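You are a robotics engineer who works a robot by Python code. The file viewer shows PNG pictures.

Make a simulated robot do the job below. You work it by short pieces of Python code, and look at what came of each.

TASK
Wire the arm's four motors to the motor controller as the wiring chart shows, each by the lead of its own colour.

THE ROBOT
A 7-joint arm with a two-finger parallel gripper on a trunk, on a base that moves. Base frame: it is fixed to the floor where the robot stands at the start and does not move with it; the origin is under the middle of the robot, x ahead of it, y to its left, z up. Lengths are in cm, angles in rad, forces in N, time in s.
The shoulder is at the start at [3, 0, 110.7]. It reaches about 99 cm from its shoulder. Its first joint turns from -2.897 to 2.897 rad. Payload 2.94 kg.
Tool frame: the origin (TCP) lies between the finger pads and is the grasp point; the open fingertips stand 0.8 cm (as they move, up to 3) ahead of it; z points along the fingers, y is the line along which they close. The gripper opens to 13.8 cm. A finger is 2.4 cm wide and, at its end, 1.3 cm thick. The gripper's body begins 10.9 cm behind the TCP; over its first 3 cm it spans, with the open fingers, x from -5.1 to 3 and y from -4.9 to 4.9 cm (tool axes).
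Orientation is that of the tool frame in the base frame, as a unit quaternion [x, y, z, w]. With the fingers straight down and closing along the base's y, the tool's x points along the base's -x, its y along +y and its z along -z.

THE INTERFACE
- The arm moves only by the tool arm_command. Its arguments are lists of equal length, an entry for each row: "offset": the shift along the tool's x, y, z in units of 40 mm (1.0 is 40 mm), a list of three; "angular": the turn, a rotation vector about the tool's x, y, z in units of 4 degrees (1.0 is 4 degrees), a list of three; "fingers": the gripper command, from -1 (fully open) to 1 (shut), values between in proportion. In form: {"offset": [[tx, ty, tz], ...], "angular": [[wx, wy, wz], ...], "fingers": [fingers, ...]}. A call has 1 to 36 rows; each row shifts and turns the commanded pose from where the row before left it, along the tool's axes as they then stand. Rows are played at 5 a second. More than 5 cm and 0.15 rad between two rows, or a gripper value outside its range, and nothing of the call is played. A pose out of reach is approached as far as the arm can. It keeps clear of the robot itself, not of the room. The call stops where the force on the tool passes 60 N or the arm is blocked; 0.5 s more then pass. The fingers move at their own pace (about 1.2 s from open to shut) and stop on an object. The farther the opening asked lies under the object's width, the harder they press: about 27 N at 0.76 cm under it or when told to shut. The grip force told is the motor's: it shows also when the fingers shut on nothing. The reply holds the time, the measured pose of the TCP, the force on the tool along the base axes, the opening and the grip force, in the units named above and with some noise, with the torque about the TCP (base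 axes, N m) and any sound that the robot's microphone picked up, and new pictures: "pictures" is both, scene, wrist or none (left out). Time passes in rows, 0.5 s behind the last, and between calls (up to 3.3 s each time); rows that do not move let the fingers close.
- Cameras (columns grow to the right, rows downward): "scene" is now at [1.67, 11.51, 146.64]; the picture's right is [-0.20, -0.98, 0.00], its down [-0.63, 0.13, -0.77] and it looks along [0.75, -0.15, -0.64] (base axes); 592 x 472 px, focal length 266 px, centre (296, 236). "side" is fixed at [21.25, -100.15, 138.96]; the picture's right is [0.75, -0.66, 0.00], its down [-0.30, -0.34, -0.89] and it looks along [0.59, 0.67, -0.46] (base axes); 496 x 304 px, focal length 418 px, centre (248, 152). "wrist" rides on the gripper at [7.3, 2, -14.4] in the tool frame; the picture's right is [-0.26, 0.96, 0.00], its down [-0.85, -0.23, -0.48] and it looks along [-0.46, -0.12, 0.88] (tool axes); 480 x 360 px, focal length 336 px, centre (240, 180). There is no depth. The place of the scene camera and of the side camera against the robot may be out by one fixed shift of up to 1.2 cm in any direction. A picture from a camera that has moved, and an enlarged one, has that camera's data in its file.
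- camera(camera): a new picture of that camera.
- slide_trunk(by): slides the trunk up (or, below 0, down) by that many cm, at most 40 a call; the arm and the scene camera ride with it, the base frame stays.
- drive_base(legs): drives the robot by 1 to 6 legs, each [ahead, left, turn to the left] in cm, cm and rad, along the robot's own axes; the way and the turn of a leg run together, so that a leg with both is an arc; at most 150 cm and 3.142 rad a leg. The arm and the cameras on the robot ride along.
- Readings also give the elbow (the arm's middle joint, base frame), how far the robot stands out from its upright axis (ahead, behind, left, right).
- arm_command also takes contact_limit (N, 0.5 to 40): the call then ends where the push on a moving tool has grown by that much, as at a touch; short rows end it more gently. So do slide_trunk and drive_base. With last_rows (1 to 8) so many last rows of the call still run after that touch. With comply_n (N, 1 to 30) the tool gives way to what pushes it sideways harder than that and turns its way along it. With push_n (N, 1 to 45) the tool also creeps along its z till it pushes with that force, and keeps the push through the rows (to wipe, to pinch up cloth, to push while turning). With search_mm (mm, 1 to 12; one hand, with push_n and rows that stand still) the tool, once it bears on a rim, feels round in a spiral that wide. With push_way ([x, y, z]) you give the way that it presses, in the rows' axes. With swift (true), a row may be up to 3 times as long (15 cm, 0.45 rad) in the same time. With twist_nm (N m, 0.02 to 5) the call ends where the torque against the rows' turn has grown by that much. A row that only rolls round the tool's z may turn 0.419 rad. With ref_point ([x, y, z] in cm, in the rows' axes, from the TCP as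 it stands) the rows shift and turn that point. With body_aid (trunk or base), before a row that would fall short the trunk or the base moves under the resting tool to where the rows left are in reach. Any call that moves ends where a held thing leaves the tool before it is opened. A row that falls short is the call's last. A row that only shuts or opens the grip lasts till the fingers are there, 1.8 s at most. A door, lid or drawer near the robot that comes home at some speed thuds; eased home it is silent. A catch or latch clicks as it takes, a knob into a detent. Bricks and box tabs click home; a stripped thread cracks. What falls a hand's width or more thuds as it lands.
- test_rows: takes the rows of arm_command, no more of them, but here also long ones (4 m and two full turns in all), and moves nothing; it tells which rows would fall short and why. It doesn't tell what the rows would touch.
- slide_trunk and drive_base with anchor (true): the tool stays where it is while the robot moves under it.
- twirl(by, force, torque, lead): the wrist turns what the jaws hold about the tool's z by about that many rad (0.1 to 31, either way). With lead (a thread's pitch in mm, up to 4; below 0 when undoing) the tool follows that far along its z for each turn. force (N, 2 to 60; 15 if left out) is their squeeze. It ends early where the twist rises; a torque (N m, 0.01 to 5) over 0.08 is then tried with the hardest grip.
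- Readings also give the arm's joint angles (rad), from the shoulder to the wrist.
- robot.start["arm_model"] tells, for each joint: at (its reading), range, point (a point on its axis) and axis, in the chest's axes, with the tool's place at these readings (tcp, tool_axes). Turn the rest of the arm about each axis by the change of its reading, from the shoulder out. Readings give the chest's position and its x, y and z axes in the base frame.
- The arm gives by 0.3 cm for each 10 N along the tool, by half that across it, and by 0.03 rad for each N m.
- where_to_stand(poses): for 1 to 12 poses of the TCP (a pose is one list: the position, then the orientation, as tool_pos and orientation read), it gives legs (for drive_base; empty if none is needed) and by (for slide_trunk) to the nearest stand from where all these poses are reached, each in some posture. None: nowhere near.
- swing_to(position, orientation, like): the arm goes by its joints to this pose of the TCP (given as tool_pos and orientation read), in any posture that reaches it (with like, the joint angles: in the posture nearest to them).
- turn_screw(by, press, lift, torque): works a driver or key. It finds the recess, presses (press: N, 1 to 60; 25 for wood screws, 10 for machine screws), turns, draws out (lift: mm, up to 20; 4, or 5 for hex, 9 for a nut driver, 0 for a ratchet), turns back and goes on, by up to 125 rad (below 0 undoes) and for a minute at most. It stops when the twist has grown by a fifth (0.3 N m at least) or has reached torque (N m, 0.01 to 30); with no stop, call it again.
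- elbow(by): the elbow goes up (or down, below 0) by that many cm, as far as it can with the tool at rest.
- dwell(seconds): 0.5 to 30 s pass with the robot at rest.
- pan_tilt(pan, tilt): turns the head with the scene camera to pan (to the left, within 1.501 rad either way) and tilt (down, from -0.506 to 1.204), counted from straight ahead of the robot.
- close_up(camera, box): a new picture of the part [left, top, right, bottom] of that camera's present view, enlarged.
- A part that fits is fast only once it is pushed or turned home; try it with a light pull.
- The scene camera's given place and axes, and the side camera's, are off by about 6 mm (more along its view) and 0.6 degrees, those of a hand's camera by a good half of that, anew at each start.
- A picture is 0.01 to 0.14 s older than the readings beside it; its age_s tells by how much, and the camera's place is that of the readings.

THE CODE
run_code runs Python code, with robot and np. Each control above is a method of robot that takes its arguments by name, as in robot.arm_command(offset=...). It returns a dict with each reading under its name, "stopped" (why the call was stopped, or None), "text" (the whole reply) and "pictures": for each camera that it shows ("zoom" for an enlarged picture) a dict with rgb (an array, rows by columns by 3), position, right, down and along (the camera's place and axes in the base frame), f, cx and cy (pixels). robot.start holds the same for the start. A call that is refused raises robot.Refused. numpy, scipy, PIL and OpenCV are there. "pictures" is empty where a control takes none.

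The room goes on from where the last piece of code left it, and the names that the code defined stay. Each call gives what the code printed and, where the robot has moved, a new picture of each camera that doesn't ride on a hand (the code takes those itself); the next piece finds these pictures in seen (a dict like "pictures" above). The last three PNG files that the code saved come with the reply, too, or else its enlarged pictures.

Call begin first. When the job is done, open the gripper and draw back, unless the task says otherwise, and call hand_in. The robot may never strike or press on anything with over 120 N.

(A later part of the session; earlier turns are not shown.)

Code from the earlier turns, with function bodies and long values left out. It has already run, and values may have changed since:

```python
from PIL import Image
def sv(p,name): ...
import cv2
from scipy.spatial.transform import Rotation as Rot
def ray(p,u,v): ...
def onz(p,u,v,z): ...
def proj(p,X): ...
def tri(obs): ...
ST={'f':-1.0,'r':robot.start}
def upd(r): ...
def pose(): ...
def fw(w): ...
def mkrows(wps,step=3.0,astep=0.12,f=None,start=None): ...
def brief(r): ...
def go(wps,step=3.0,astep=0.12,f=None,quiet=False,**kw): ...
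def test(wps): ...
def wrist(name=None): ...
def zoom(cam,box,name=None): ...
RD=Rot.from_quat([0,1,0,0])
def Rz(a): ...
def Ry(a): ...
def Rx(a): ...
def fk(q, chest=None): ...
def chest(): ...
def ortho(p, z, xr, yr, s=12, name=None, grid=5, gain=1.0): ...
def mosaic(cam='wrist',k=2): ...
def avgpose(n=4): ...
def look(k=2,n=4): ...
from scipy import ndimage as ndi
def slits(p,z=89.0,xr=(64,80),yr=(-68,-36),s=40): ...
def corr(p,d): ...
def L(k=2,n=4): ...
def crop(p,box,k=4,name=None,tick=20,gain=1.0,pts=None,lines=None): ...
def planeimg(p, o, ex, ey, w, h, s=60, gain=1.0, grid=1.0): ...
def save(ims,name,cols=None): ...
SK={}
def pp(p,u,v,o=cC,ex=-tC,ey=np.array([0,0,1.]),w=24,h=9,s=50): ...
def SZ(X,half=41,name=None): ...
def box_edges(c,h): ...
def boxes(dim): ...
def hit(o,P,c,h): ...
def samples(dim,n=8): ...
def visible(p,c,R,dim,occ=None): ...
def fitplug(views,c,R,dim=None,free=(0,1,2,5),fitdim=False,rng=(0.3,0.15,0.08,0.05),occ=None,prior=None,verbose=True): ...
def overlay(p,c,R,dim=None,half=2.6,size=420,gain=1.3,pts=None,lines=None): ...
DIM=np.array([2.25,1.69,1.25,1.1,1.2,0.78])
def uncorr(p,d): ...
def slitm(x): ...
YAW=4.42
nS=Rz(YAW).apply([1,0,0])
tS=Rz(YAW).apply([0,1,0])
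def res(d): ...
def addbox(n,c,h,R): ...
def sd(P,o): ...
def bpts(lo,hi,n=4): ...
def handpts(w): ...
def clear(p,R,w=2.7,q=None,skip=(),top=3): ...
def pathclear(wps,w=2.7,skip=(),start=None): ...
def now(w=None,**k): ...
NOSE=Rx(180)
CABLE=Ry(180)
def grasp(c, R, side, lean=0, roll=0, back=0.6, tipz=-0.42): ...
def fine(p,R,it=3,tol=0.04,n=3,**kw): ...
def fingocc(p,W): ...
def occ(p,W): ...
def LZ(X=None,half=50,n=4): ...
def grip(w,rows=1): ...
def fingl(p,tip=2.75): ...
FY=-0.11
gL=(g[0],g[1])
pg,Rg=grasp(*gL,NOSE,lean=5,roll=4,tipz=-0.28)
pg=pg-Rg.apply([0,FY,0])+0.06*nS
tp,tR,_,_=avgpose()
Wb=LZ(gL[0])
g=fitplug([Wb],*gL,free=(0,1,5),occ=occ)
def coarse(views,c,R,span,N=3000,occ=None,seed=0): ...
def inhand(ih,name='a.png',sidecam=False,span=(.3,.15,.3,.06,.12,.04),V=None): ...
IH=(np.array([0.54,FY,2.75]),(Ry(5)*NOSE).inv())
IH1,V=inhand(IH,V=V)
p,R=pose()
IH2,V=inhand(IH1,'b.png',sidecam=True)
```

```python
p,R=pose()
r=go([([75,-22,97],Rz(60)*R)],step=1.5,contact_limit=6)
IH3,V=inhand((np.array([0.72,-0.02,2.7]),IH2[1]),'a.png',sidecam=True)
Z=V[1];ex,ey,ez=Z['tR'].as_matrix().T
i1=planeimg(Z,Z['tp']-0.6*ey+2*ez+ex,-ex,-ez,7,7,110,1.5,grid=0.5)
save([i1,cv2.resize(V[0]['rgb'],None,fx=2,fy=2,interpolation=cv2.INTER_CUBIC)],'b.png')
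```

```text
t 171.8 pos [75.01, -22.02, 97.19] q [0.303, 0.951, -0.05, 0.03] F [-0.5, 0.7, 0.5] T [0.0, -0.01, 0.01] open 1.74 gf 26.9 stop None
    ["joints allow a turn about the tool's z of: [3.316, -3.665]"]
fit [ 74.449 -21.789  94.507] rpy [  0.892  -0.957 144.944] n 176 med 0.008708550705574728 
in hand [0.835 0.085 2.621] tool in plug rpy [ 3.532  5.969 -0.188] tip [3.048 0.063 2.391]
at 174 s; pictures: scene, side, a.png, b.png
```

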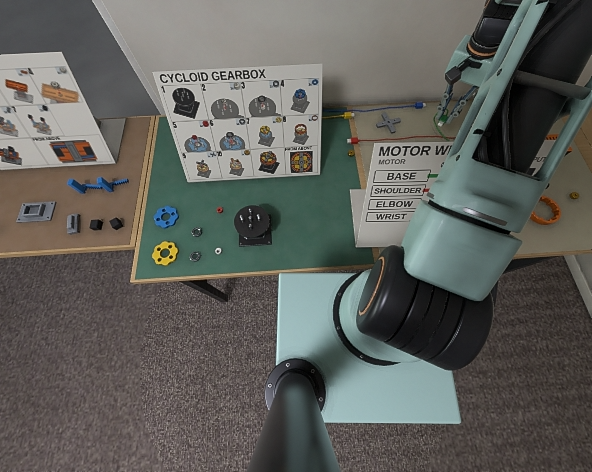

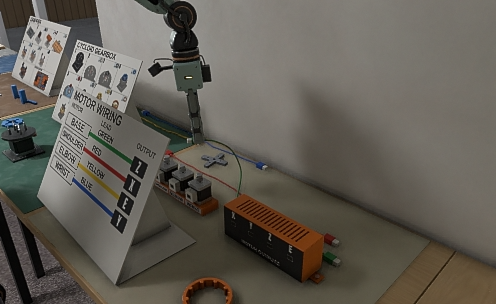

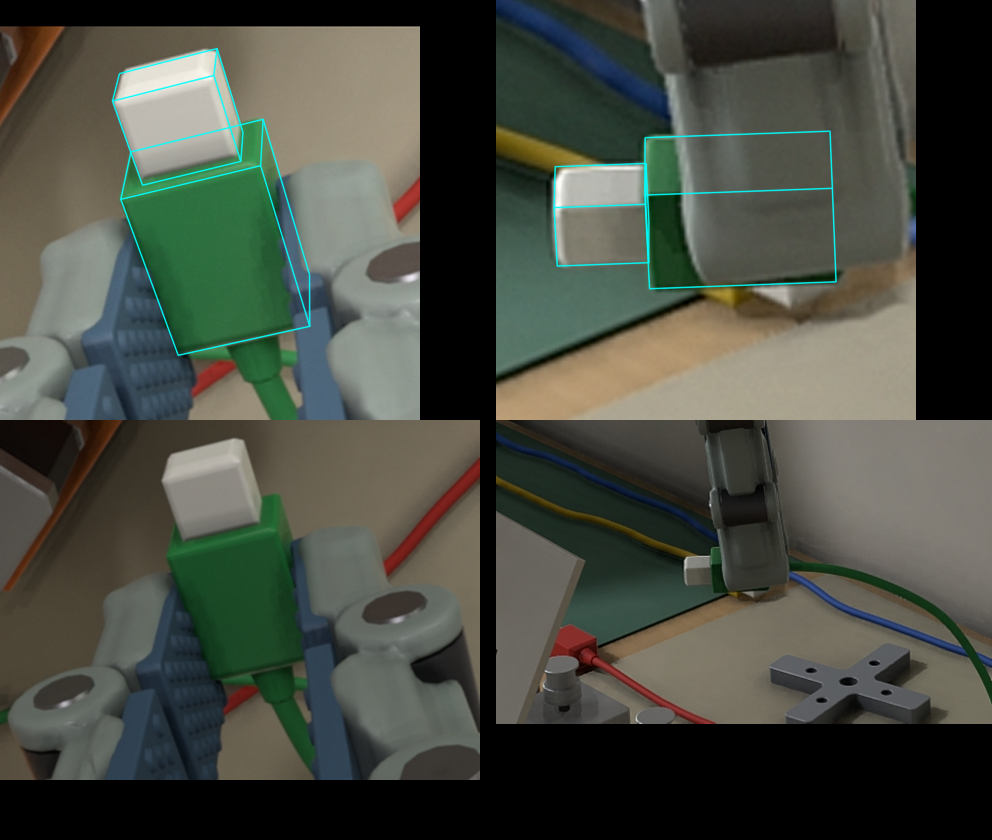

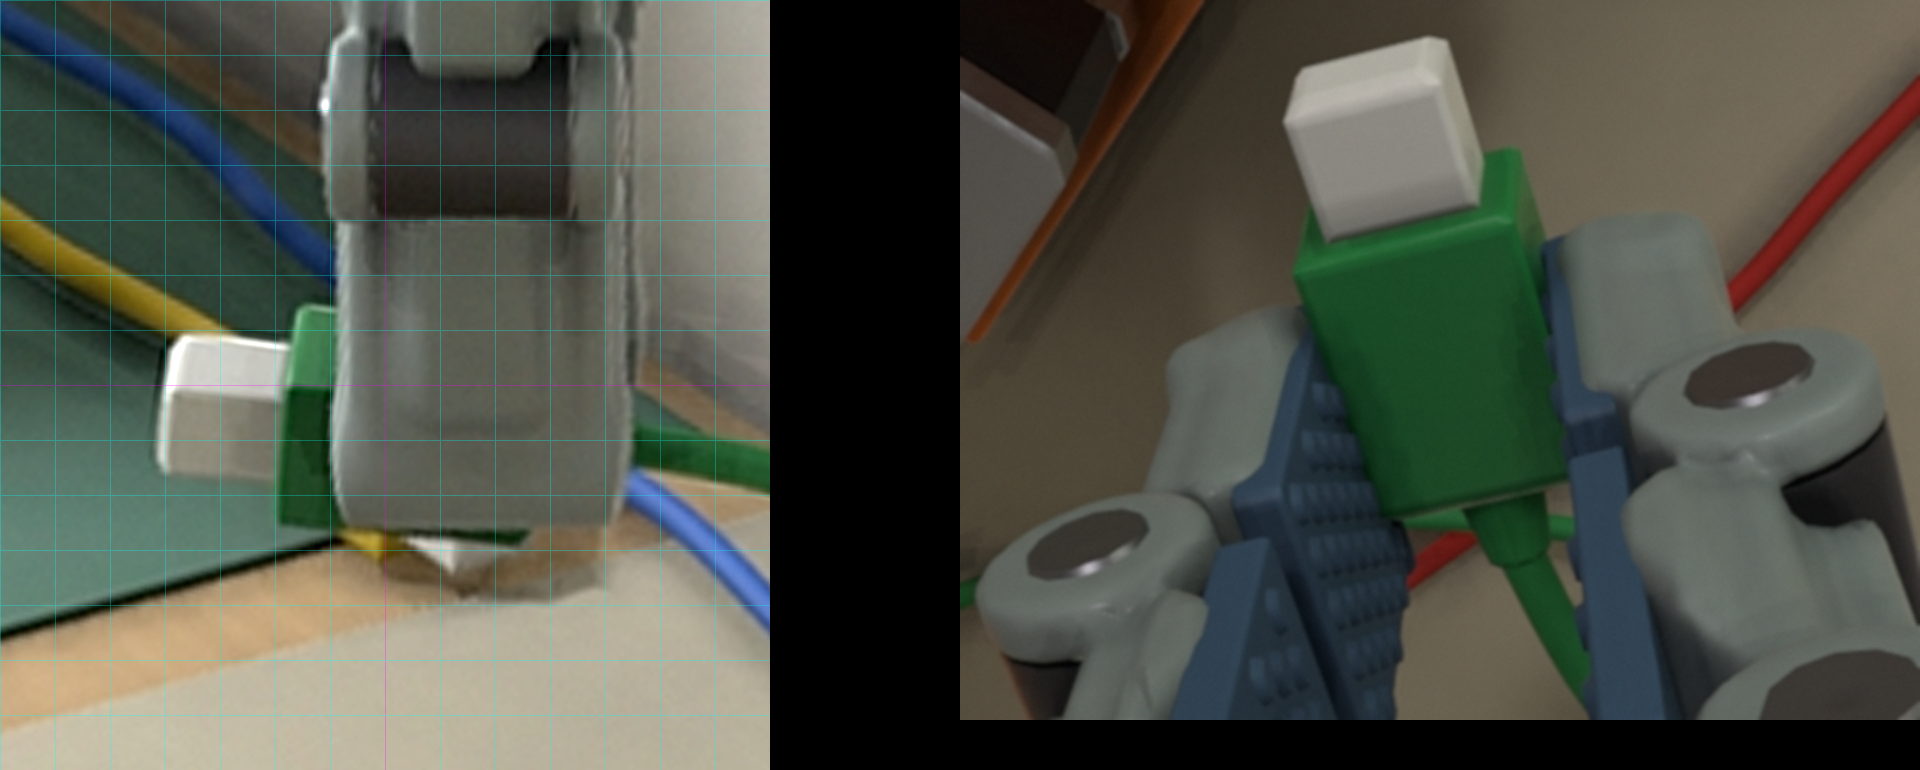

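```python
IH=(np.array([0.76,0.04,2.66]),(Rx(3.7)*Ry(5.4)*Rz(-0.5)*NOSE).inv())
def toolfor(c,Rp,ih): 
    Rt=Rp*ih[1].inv();return c-Rt.apply(ih[0]),Rt
def sock(k,gap,ih,dz=0,dy=0): return toolfor(SK[k]-(2.225+gap)*nS+[0,0,dz]+dy*tS,Rz(YAW),ih)
pi,Ri=sock('BASE',0.5,IH);print(pi)
p,R=pose()
wps=[([75,-15,97],Rz(-50)*R),([71,-11,97],Rz(-95)*R),([66,-9.5,97],Ri)]
pathclear(wps+[(pi+[1.0,0,5],Ri),(pi+[0,0,2.5],Ri),(pi,Ri)],1.7)
r=go(wps,step=1.5,astep=0.08,contact_limit=6);now()
sv(mosaic('wrist',2),'a.png');sv(SZ([70,-35,86],100),'b.png')
```

```text
[61.836 -9.605 87.562]
 -> [ 75. -15.  97.] [(5.59, 'fing', 'pELBOW'), (5.69, 'fing', 'pSHOULDER'), (7.28, 'fing', 'mSHOULDER')]
 -> [ 71. -11.  97.] [(4.8, 'fing', 'pBASE'), (5.13, 'fing', 'pSHOULDER'), (6.95, 'fing', 'mBASE')]
 -> [66.  -9.5 97. ] [(4.57, 'fing', 'pBASE'), (5.11, 'fing', 'pSHOULDER'), (6.22, 'box', 'chart')]
 -> [62.836 -9.605 92.562] [(2.58, 'box', 'chart'), (3.42, 'fing', 'pBASE'), (3.64, 'fing', 'mBASE')]
 -> [61.836 -9.605 90.062] [(1.84, 'box', 'chart'), (2.5, 'fing', 'hBASE'), (3.41, 'fing', 'strutL')]
 -> [61.836 -9.605 87.562] [(1.96, 'box', 'chart'), (2.11, 'fing', 'hBASE'), (2.87, 'fing', 'strutL')]
t 181.5 pos [65.81, -9.47, 96.97] q [0.998, 0.037, -0.048, -0.03] F [0.1, -0.1, -0.8] T [0.0, -0.03, 0.04] open 1.74 gf 27.4 stop None
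    ["joints allow a turn about the tool's z of: [1.047, -6.283]"]
clear [(4.66, 'fing', 'pBASE'), (6.02, 'box', 'chart'), (6.09, 'fing', 'pSHOULDER'), (6.78, 'fing', 'mBASE'), (7.31, 'body', 'chart')] q [-0.059, 0.773, -0.545, 1.721, 0.501, 0.911, 2.347]
at 182 s; pictures: scene, side, a.png, b.png
```

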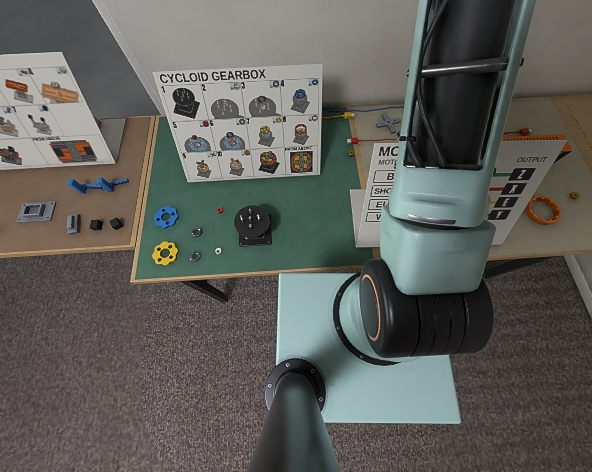

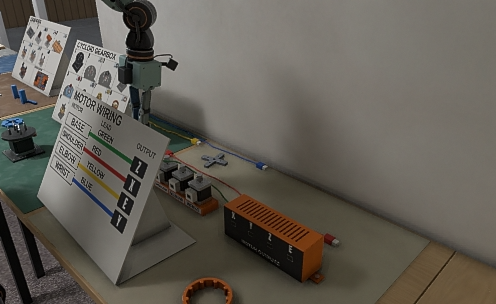

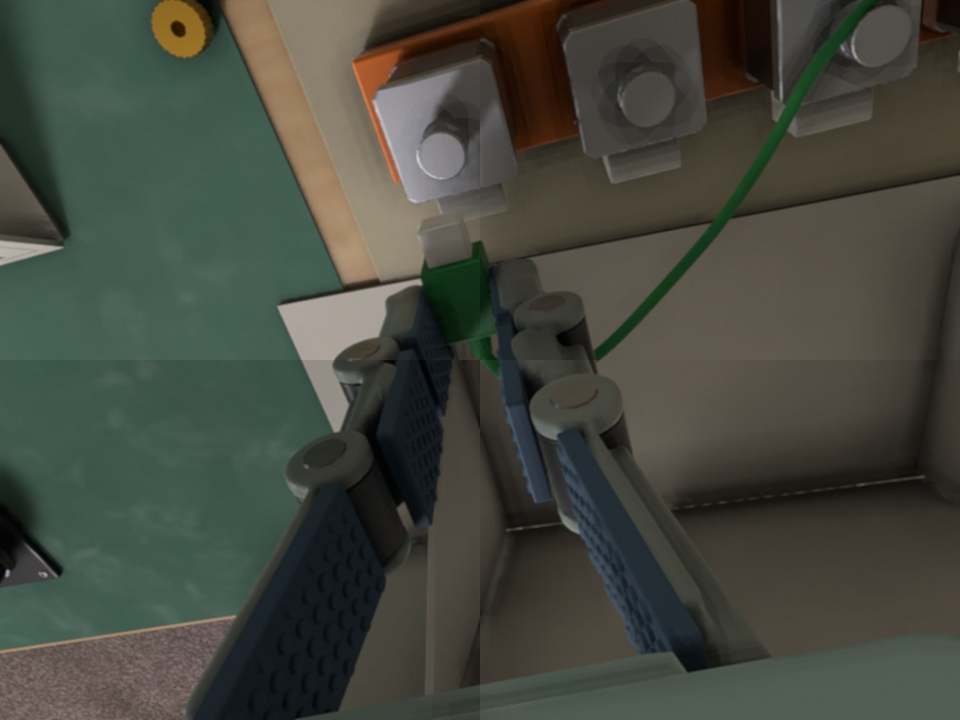

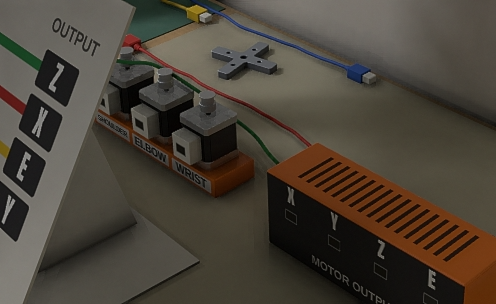

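```python
r=go([(pi+[1.0,0,5],Ri),(pi+[0,0,2.5],Ri),(pi,Ri)],step=1,contact_limit=5);now()
fine(pi,Ri)
def socklines(k):
    S=SK[k];Ls=[[S+a*tS*.66+b*np.array([0,0,.47]) for a,b in((1,1),(1,-1),(-1,-1),(-1,1),(1,1))],[S-2*nS,S+nS]]
    if len(k)>1: Ls.append([S+a*tS*1.25+b*nS+[0,0,1.15] for a,b in((1,1.5),(1,0),(-1,0),(-1,1.5))])
    else: Ls.append([S+a*tS*2.6+[0,0,3.39] for a in(-1,1)])
    return Ls
def check(k,ih,name='a.png',fit=True,sidecam=True):
    W=LZ(SK[k]-1.5*nS,half=45);c=W['tR'].apply(ih[0])+W['tp'];R=W['tR']*ih[1]
    ims=[overlay(W,c,R,half=3.3,size=700,gain=1.7,lines=socklines(k))]
    def rel(c,R):
        tip=c+R.apply([2.225,0,0]);print('tip-socket (n,t,z)',Rz(-YAW).apply(tip-SK[k]),'rpy',(Rz(-YAW)*R).as_euler('xyz',degrees=True))
    rel(c,R)
    if fit:
        c1,R1=coarse([W],c,R,(.3,.15,1e-3,1e-3,1e-3,.04),occ=occ);c1,R1,_=fitplug([W],c1,R1,free=(0,1,5),occ=occ,rng=(.05,.04),verbose=False);rel(c1,R1)
        ims.append(overlay(W,c1,R1,half=3.3,size=700,gain=1.7))
    ims.append(crop(W,[60,0,420,360],700/360,tick=0,gain=1.7))
    if sidecam and k!='BASE':
        Z=SZ(SK[k]);ims.append(overlay(Z,c,R,half=3.3,size=700,gain=1.7,lines=socklines(k)))
    save(ims,name,2);return W
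W=check('BASE',IH)
```

```text
t 186.1 pos [61.98, -9.58, 87.62] q [0.998, 0.038, -0.049, -0.032] F [0.4, -0.9, 0.0] T [-0.02, 0.02, 0.03] open 1.74 gf 27.0 stop None
    ["joints allow a turn about the tool's z of: [1.222, -6.283]"]
clear [(1.97, 'fing', 'hBASE'), (2.61, 'box', 'chart'), (2.97, 'fing', 'strutL'), (3.14, 'fing', 'mBASE'), (3.35, 'fing', 'hSHOULDER')] q [0.019, 0.897, -0.445, 1.836, 0.613, 0.675, 2.213]
fine err [ 0.056  0.005 -0.028] [-0.215  0.053 -0.145] F [0.4, 0.1, 0.7]
tip-socket (n,t,z) [-0.559 -0.001  0.025] rpy [ 0.199  0.063 -0.199]
tip-socket (n,t,z) [-0.618 -0.083  0.024] rpy [0.223 0.099 0.502]
at 196 s; pictures: scene, side, a.png
```

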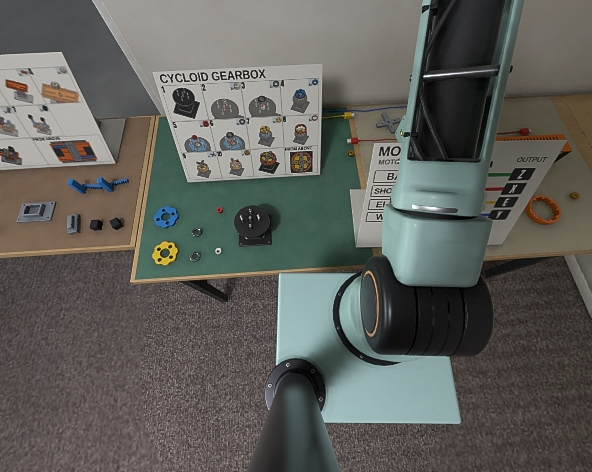

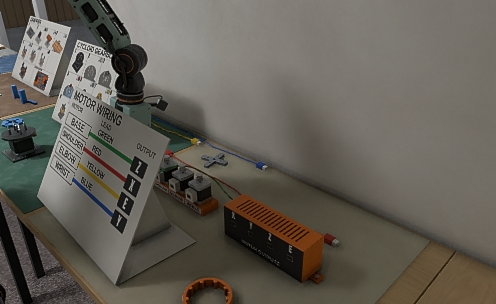

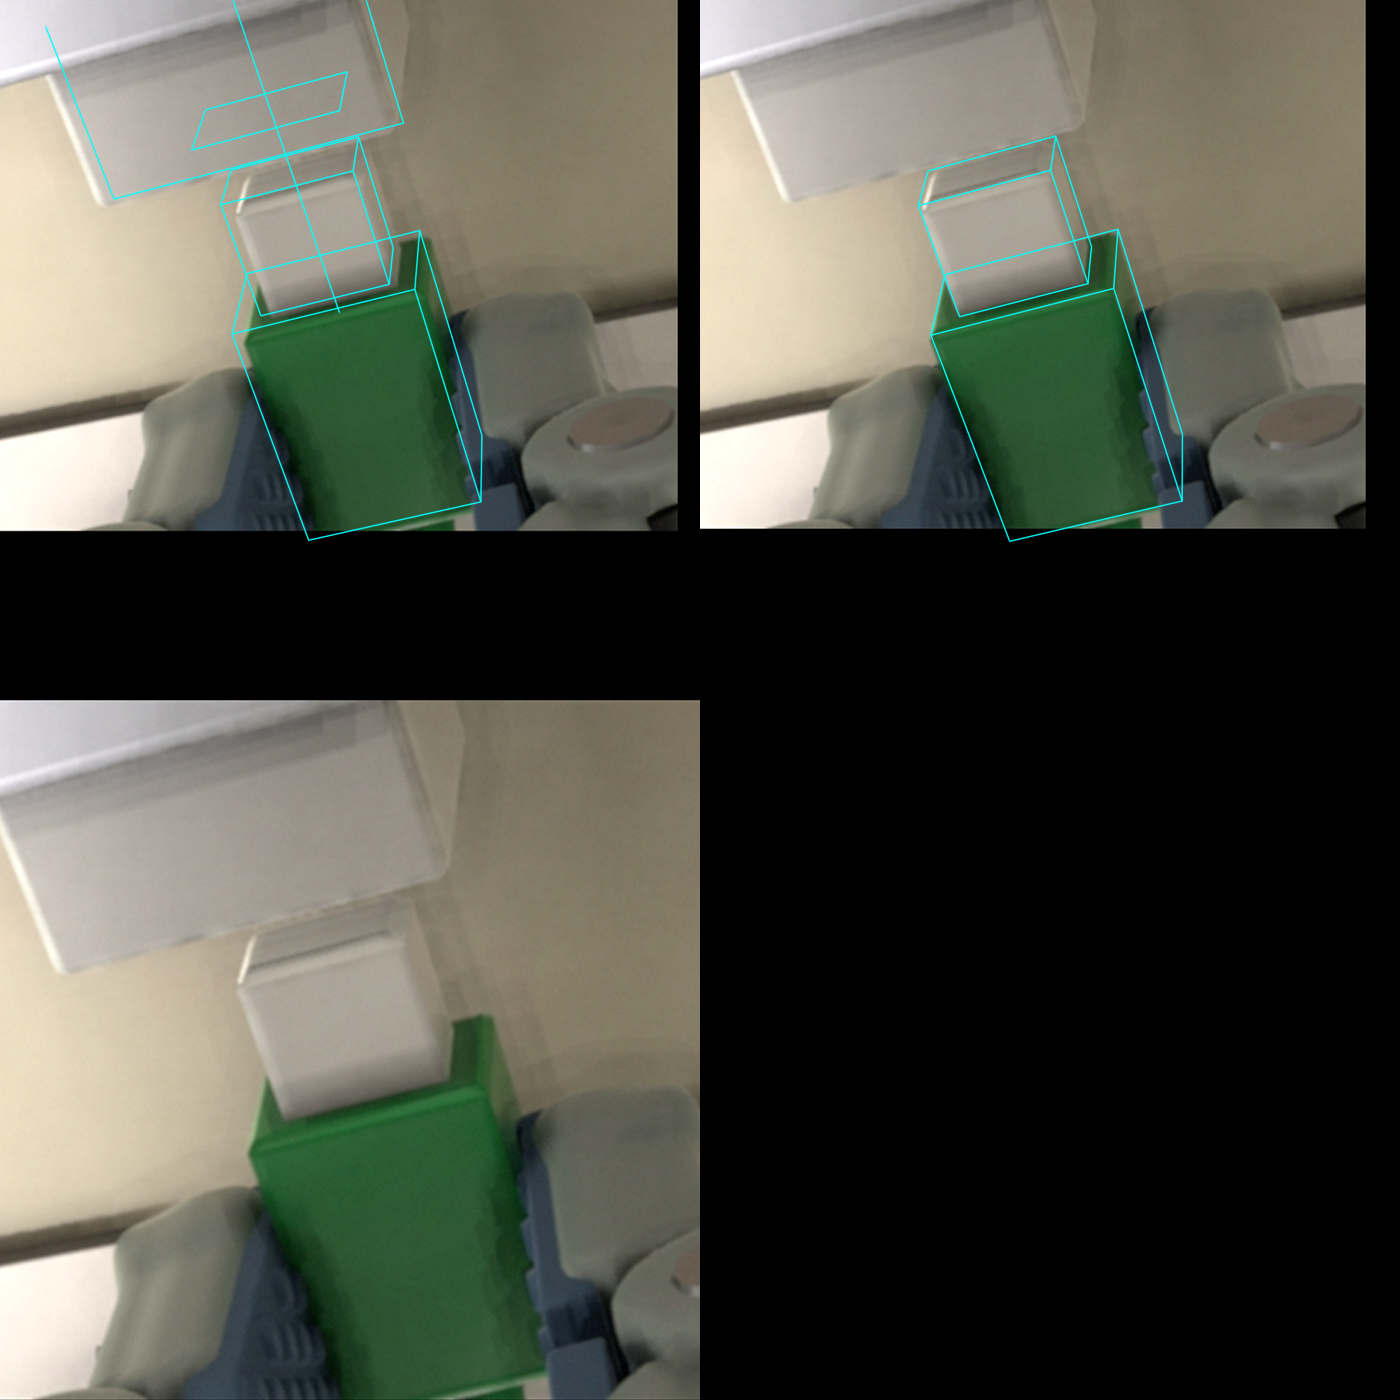

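```python
def depth(k,ih):
    tp,tR,_,_=avgpose(3);c=tR.apply(ih[0])+tp;R=tR*ih[1];e=Rz(-YAW).apply(c+R.apply([2.225,0,0])-SK[k]);F=Rz(-YAW).apply(ST['r']['force'])
    print('tip (n,t,z)',e,'F(n,t,z)',F,[l for l in ST['r']['text'].split('\n') if 'mean' in l]);return e
def feed(d,lim=6,step=0.15,**kw):
    p,R=pose();n=max(1,int(round(abs(d)/step)));v=(R.inv().apply(nS)*d/n/4).tolist()
    r=upd(robot.arm_command(offset=[v]*n,angular=[[0,0,0]]*n,fingers=[ST['f']]*n,contact_limit=lim,**kw));brief(r);return r
def nudge(dn=0,dt=0,dz=0):
    p,R=pose();v=R.inv().apply(dn*nS+dt*tS+[0,0,dz])/4
    r=upd(robot.arm_command(offset=[v.tolist()],angular=[[0,0,0]],fingers=[ST['f']]));return r
nudge(0.2,0.2);depth('BASE',IH)
feed(1.0,5);depth('BASE',IH)
W=check('BASE',IH,fit=False)
```

```text
tip (n,t,z) [-0.27   0.187 -0.075] F(n,t,z) [-0.407 -0.069 -1.1  ] ['mean force: [-0.02, 0.02, -0.23]']
t 199.6 pos [62.85, -9.4, 87.47] q [0.998, 0.034, -0.047, -0.032] F [1.6, -0.5, -1.0] T [0.02, -0.02, -0.03] open 1.7 gf 27.4 stop stopped in row 7: the force on the tool changed by as much as was asked; the commanded pose now lies on the row's line, as far along as the tool got
    ["joints allow a turn about the tool's z of: [1.047, -6.283]", "stopped in row 7: the force on the tool changed by as much as was asked; the commanded pose now lies on the row's line, as far along as the tool got"]
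tip (n,t,z) [ 0.535  0.125 -0.087] F(n,t,z) [ 2.608 -0.001 -0.7  ] ['mean force: [2.09, -0.39, -0.39]']
tip-socket (n,t,z) [ 0.535  0.125 -0.094] rpy [ 0.19  -0.166 -0.207]
at 203 s; pictures: scene, side, a.png
```

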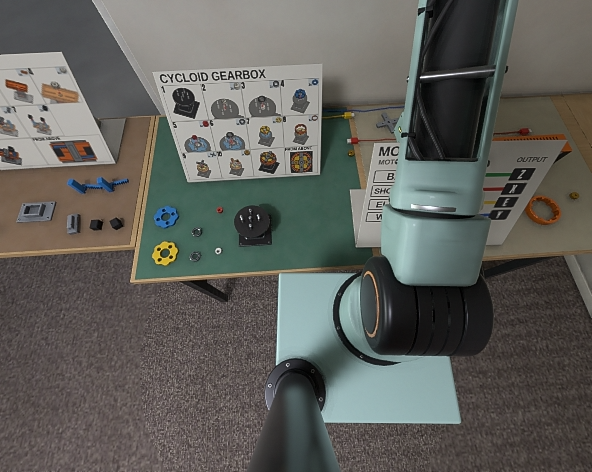

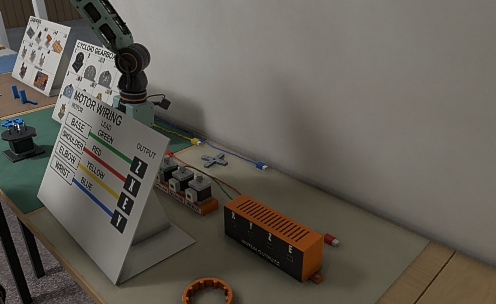

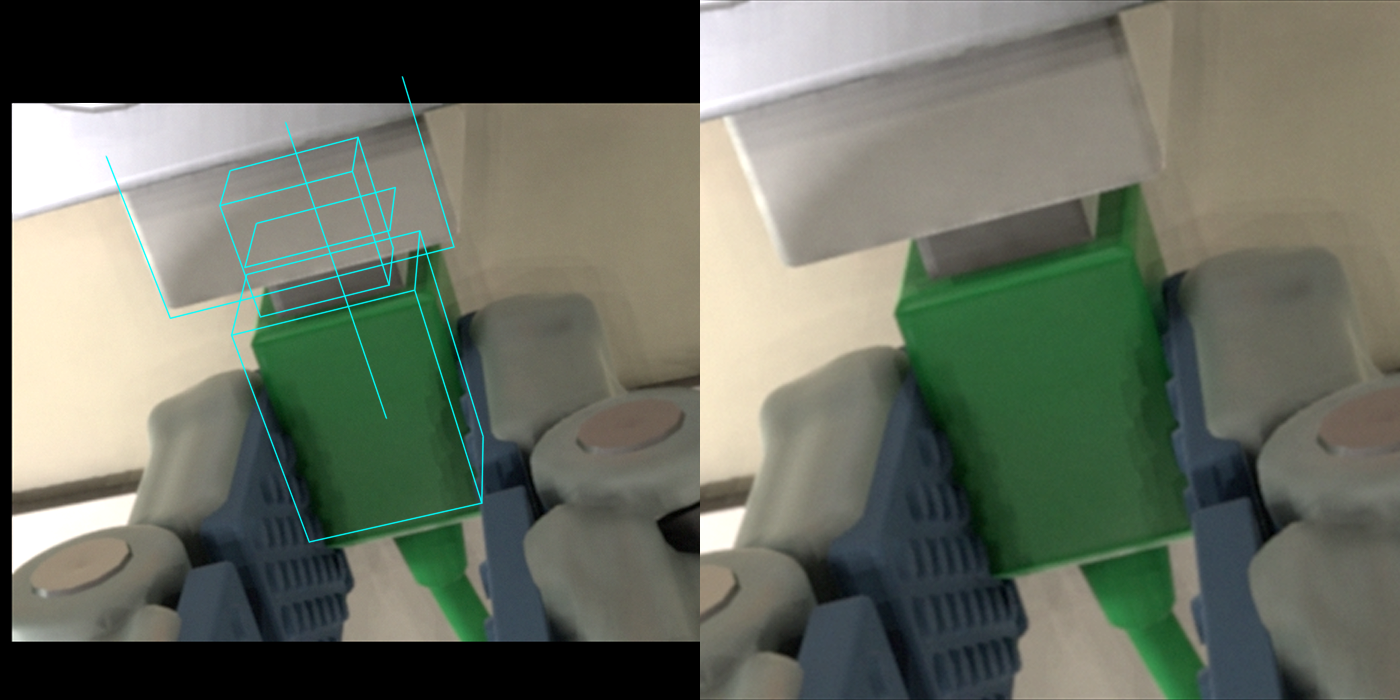

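```python
feed(0.9,20,step=0.1);depth('BASE',IH)
W=check('BASE',IH,fit=False)
```

```text
t 205.4 pos [63.01, -9.27, 87.46] q [0.997, 0.034, -0.054, -0.032] F [-9.1, -0.5, 4.1] T [-0.01, 0.15, 0.05] open 1.7 gf 26.8 stop None
    ["joints allow a turn about the tool's z of: [1.047, -6.283]"]
tip (n,t,z) [ 0.667  0.252 -0.132] F(n,t,z) [-8.851 -0.319  3.7  ] ['mean force: [-9.03, -1.33, 3.95]']
tip-socket (n,t,z) [ 0.672  0.255 -0.132] rpy [ 0.226  0.64  -0.177]
at 209 s; pictures: scene, side, a.png
```

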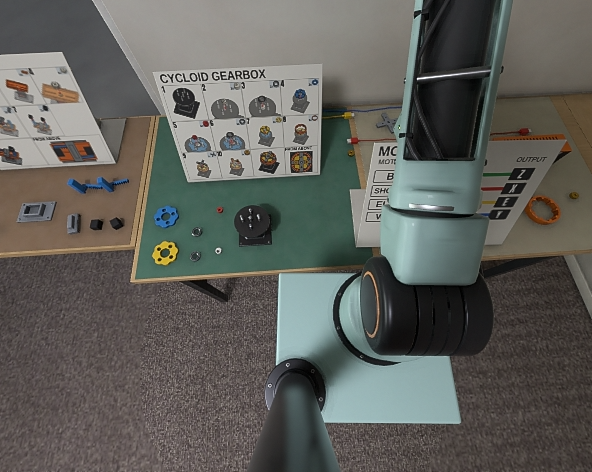

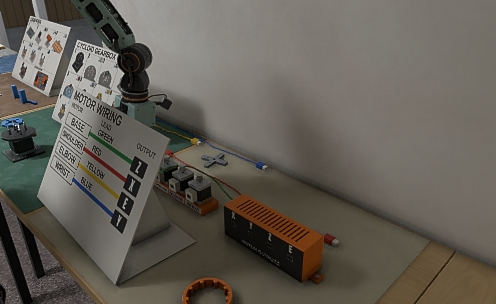

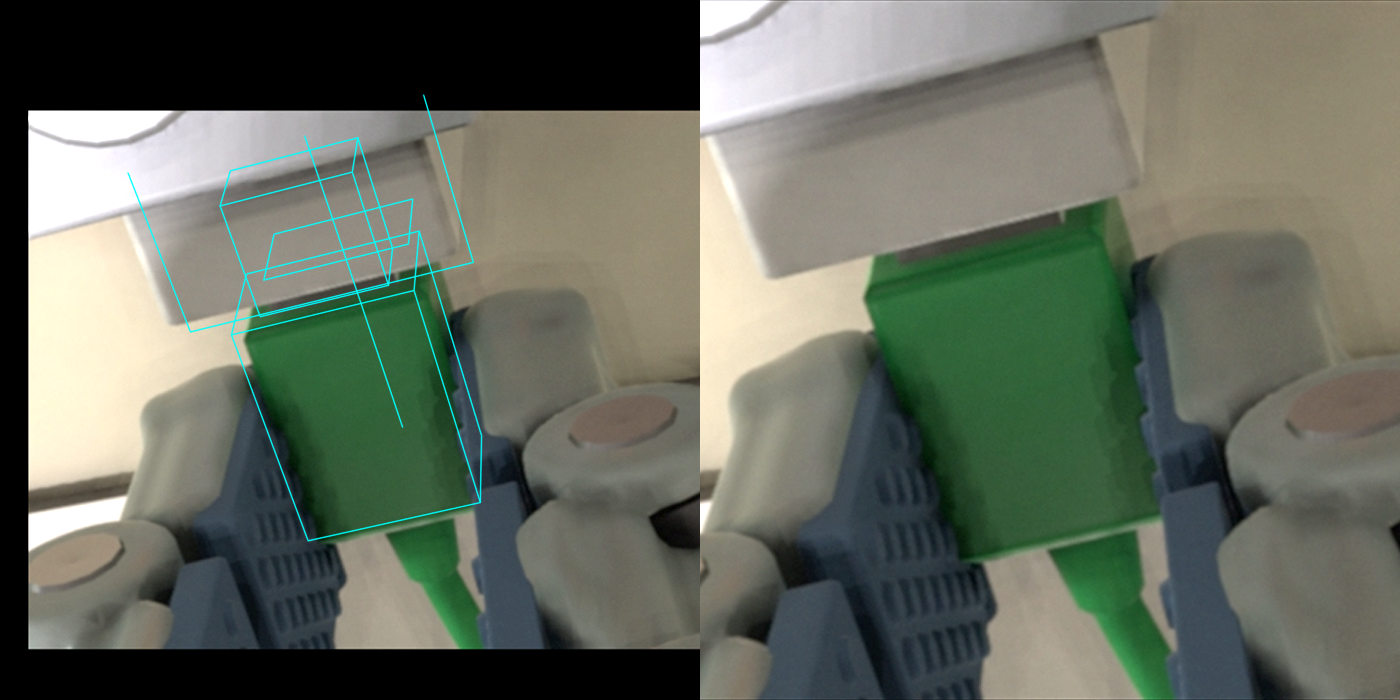

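```python
nudge(0,0,0.15);depth('BASE',IH)
feed(0.6,14,step=0.1);depth('BASE',IH)
W=check('BASE',IH,fit=False)
```

```text
tip (n,t,z) [ 0.676  0.255 -0.123] F(n,t,z) [-8.751 -0.327 -0.5  ] ['mean force: [-8.55, -1.11, -0.53]']
t 212.4 pos [63.65, -9.35, 87.53] q [0.997, 0.034, -0.058, -0.034] F [-10.9, -0.8, -1.6] T [-0.04, 0.24, 0.04] open 1.7 gf 27.0 stop None
    ["joints allow a turn about the tool's z of: [1.047, -6.283]", 'heard: snap']
tip (n,t,z) [ 1.273  0.118 -0.087] F(n,t,z) [-10.316   0.196   0.3  ] ['mean force: [-10.05, -1.24, -0.73]']
tip-socket (n,t,z) [ 1.271  0.113 -0.089] rpy [ 0.242  1.216 -0.273]
at 216 s; pictures: scene, side, a.png
```

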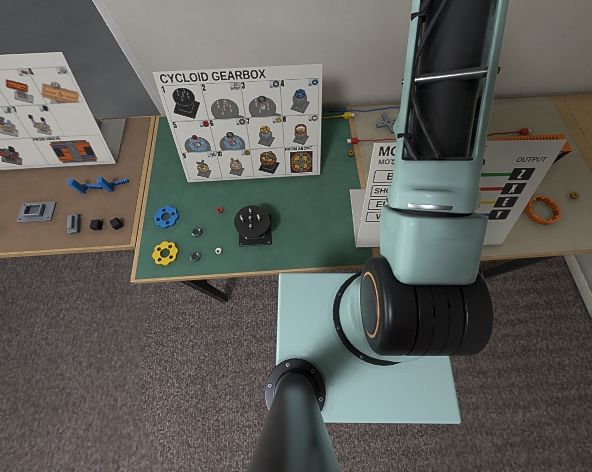

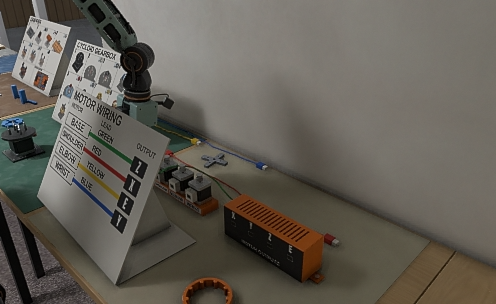

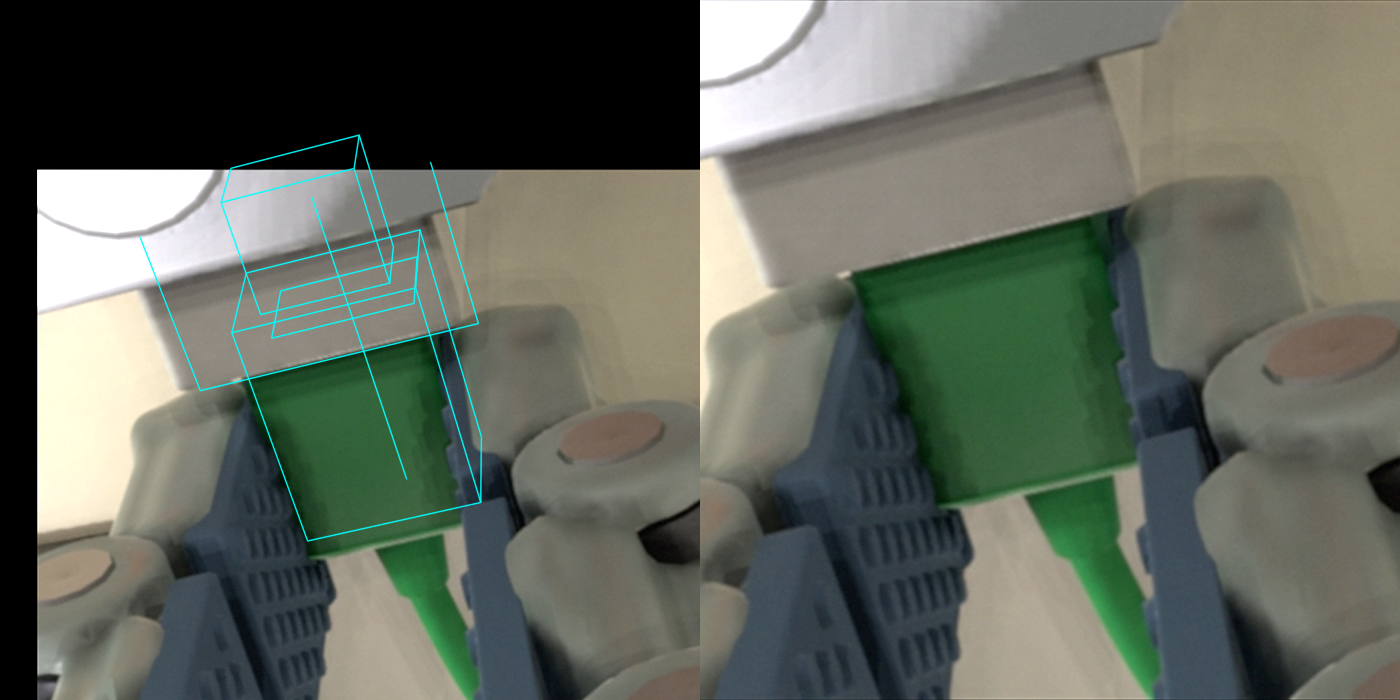

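```python
def meanF():
    r=upd(robot.dwell(seconds=1.0));l=[l for l in r['text'].split('\n') if 'mean force' in l][0];return Rz(-YAW).apply(eval(l.split(':')[1]))
def unload(target=0,k=0.055):
    for i in range(6):
        F=meanF();e=F-np.array([target,0,0])
        if abs(e[0])<0.8 and abs(e[2])<1.5: break
        nudge(np.clip(e[0]*k,-.4,.4),np.clip(e[1]*.02,-.1,.1),np.clip(e[2]*.025,-.15,.15))
    print('F',F);return F
unload();depth('BASE',IH)
unload(3.0);depth('BASE',IH)
unload();depth('BASE',IH)
grip(2.7)
W=check('BASE',IH,fit=False)
```

```text
F [-0.768  0.19  -0.21 ]
tip (n,t,z) [ 1.284  0.112 -0.07 ] F(n,t,z) [0. 0. 0.] ['mean force: [-0.14, 0.36, -0.3]']
F [ 3.145 -0.183 -0.65 ]
tip (n,t,z) [ 1.287  0.112 -0.064] F(n,t,z) [ 3.712  0.014 -0.9  ] ['mean force: [3.05, 0.25, -0.94]']
F [ 0.373 -0.109  0.21 ]
tip (n,t,z) [ 1.292  0.117 -0.069] F(n,t,z) [-0.245  0.721 -1.1  ] ['mean force: [0.57, 0.06, 0.23]']
t 231.3 pos [63.6, -9.34, 87.49] q [0.998, 0.034, -0.048, -0.032] F [-0.6, 1.2, 0.5] T [0.01, -0.03, 0.01] open 2.73 gf 0.1 stop None
    ['mean force: [0.09, -0.06, 0.21]', "joints allow a turn about the tool's z of: [1.047, -6.283]"]
tip-socket (n,t,z) [ 1.292  0.119 -0.062] rpy [ 0.194 -0.051 -0.203]
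at 233 s; pictures: scene, side, a.png
```

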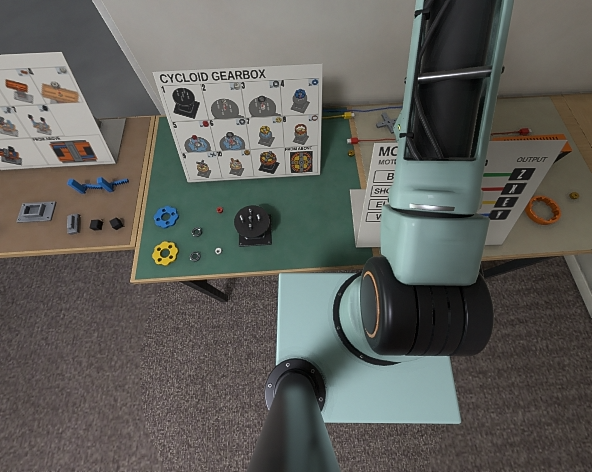

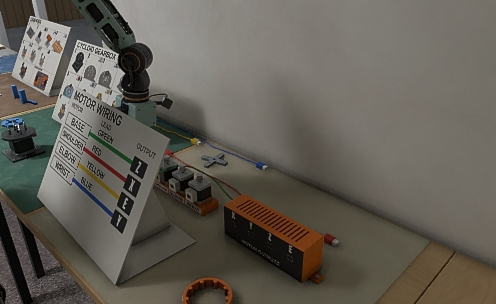

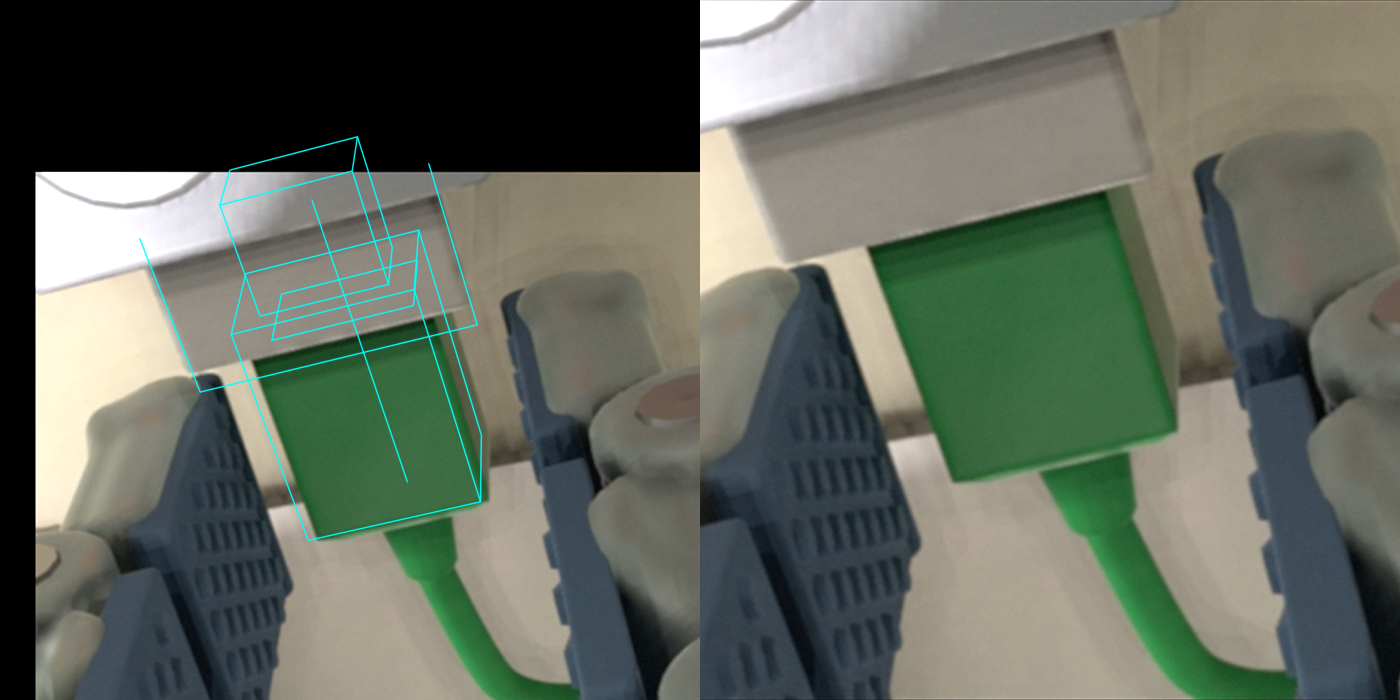

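```python
p,R=pose()
wps=[(p+[0,0,4],R),(p+[3,0,12],R),([70,-12,114],R)];pathclear(wps,2.7)
r=go(wps[:1],step=1,contact_limit=5);r=go(wps[1:],step=2.5)
r=go([([70,-12,114],Rz(-90)*RD),([66,-14,114],Rz(-30)*RD)],f=fw(8),quiet=True)
r=upd(robot.drive_base(legs=[[1.5,-36,0]])); print(r['robot x, y, heading'],r['tool_pos'],r['stopped'])
r=go([([76,-52,106],Rz(-86)*RD)]);now()
G1=L(2);sv(G1,'a.png');ortho(G1,80.7,(58,98),(-70,-10),18,'b.png',gain=1.4);
```

```text
-> [63.61  -9.348 91.498] [(0.47, 'fing', 'hBASE'), (1.83, 'fing', 'mBASE'), (2.53, 'fing', 'mSHOULDER')]
 -> [66.61  -9.348 99.498] [(2.84, 'fing', 'pBASE'), (3.0, 'fing', 'mBASE'), (3.81, 'box', 'chart')]
 -> [ 70. -12. 114.] [(8.38, 'fing', 'pBASE'), (9.01, 'fing', 'pSHOULDER'), (9.14, 'box', 'chart')]
t 235.5 pos [63.45, -9.34, 91.38] q [0.998, 0.034, -0.048, -0.032] F [0.6, -1.2, 1.0] T [0.0, 0.01, -0.02] open 2.73 gf 0.0 stop None
    ["joints allow a turn about the tool's z of: [1.047, -6.283]"]
t 238.1 pos [70.05, -11.77, 114.09] q [0.998, 0.033, -0.049, -0.032] F [-0.1, 0.3, 0.7] T [-0.01, 0.01, 0.01] open 2.73 gf 0.1 stop None
    ["joints allow a turn about the tool's z of: [0.873, -6.283]"]
[18.55, -29.88, 0.001] [67.74, -49.67, 113.94] None
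t 248.8 pos [75.92, -51.97, 106.04] q [0.682, 0.731, 0.001, -0.001] F [-1.2, -0.5, -1.1] T [0.01, -0.03, 0.02] open 7.97 gf 0.0 stop None
    ["joints allow a turn about the tool's z of: [2.443, -4.538]"]
clear [(15.04, 'fing', 'ctl'), (17.2, 'fing', 'chart'), (17.77, 'fing', 'wall'), (18.37, 'wrist', 'wall'), (18.96, 'fore', 'wall')] q [0.185, 0.756, -0.337, 1.346, 0.264, 1.086, 0.944]
at 251 s; pictures: scene, side, a.png, b.png
```

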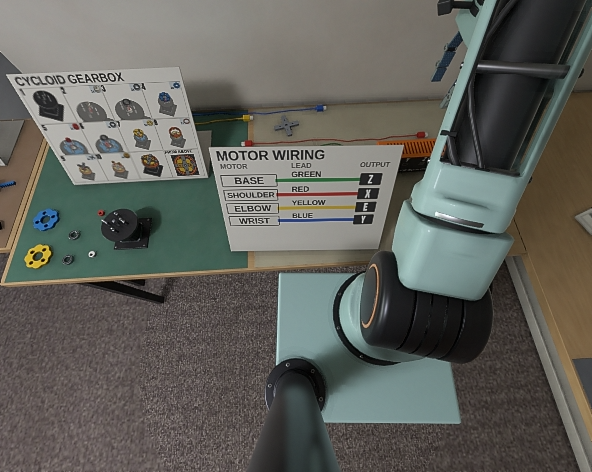

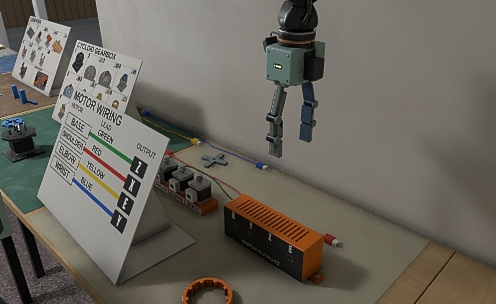

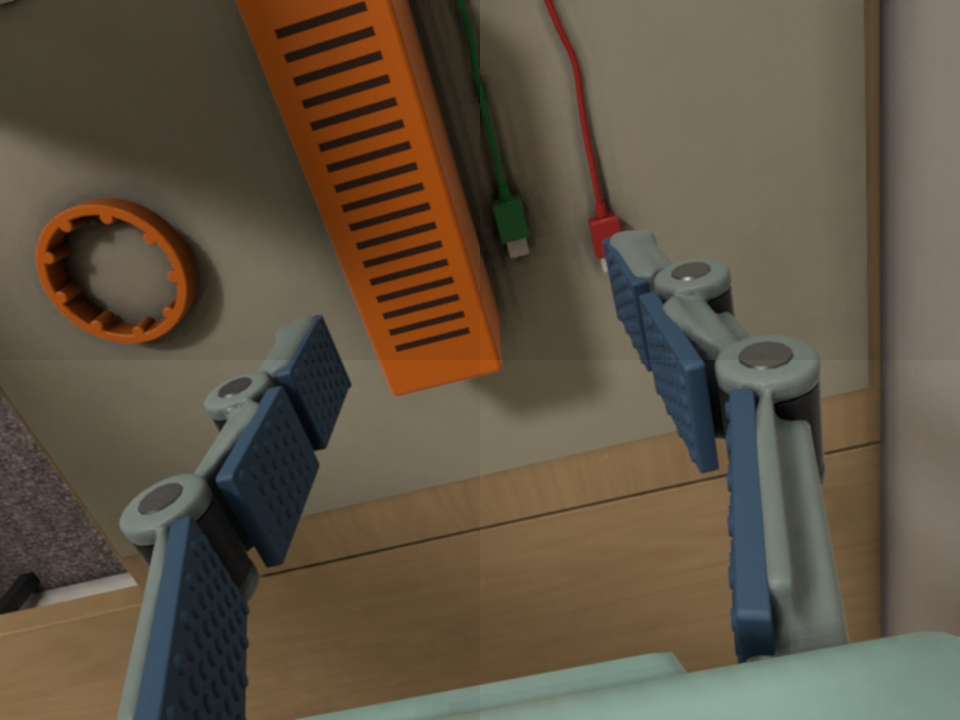

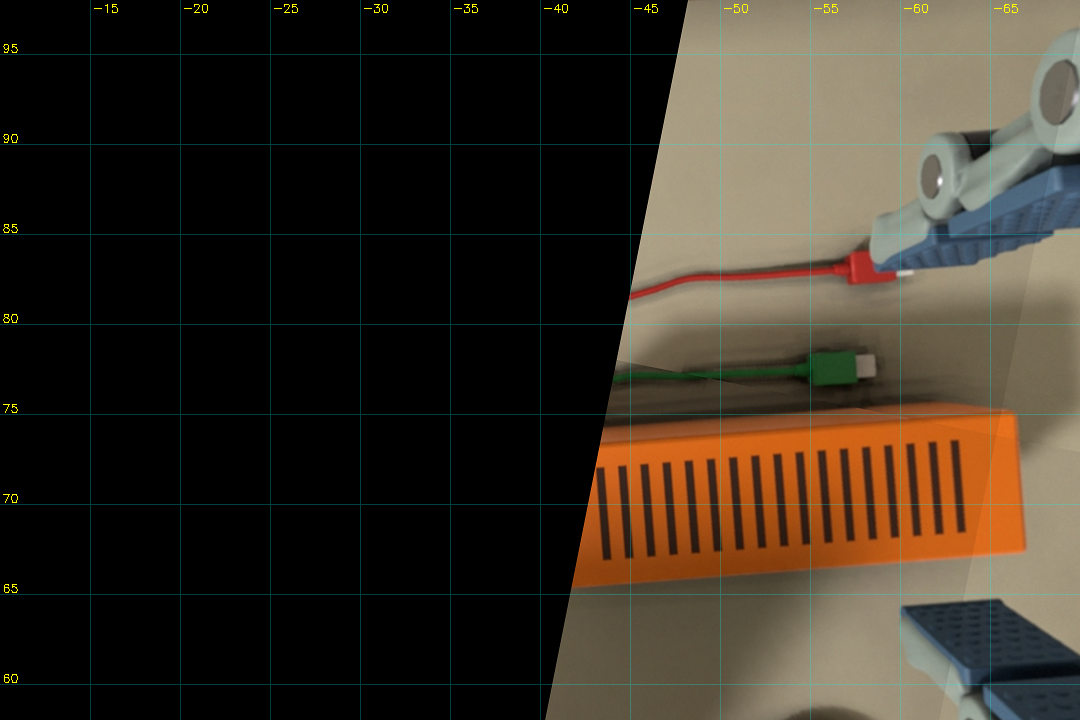

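```python
def findplug(c,yaw,name='a.png',span=(.5,.5,1e-3,1e-3,1e-3,.15),half=50,z=80.70):
    c=np.array([c[0],c[1],z]);W=LZ(c,half);c,R=coarse([W],c,Rz(yaw),span,occ=occ);R=Rz(R.as_euler('xyz',degrees=True)[2]);c[2]=z
    g=fitplug([W],c,R,free=(0,1,5),occ=occ,rng=(.06,.04));save([overlay(W,*g,gain=1.7),crop(W,[0,0,480,360],420/360,tick=0,gain=1.7)],name)
    print('in tool',W['tR'].inv().apply(g[0]-W['tp']));return g[0],g[1]
def yawof(R): return R.as_euler('xyz',degrees=True)[2]
c=np.array([77.55,-56.25,80.7])
pg,Rg=grasp(c,Rz(-88),CABLE,roll=-12,back=2.9,tipz=-0.2);up=-Rg.apply([0,0,1])
wps=[(pg+10*up,Rg)];pathclear(wps,8)
go(wps,f=fw(3.5));now()
gR=findplug(c,-88)
W=L(2,2);Image.fromarray(planeimg(W,[76,-54,88.24],[0,-1,0],[1,0,0],14,8,60,1.5)).save('b.png')
pg,Rg=grasp(*gR,CABLE,roll=-12,back=2.9,tipz=-0.2);print(pg,clear(pg,Rg,1.4))
```

```text
-> [ 80.098 -53.259  92.971] [(2.93, 'fing', 'ctl'), (8.65, 'wrist', 'wall'), (9.28, 'fing', 'table')]
t 252.3 pos [80.12, -53.39, 93.04] q [0.692, 0.714, -0.076, -0.073] F [-0.5, 0.8, 0.3] T [-0.06, 0.0, -0.02] open 3.47 gf 0.0 stop None
    ["joints allow a turn about the tool's z of: [2.094, -4.363]"]
clear [(3.44, 'fing', 'ctl'), (8.59, 'wrist', 'wall'), (9.24, 'fore', 'wall'), (9.81, 'fing', 'table'), (11.19, 'body', 'wall')] q [0.232, 1.262, -0.337, 0.759, 0.246, 1.346, 1.093]
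fit [ 77.331 -56.101  80.7  ] rpy [  0.      0.    -86.161] n 84 med 0.00704348625907127 
in tool [-2.62  -0.277 12.665]
[ 77.708 -53.169  83.19 ] [(0.13, 'fing', 'ctl'), (0.18, 'fing', 'table'), (6.54, 'body', 'ctl')]
at 255 s; pictures: scene, side, a.png, b.png
```

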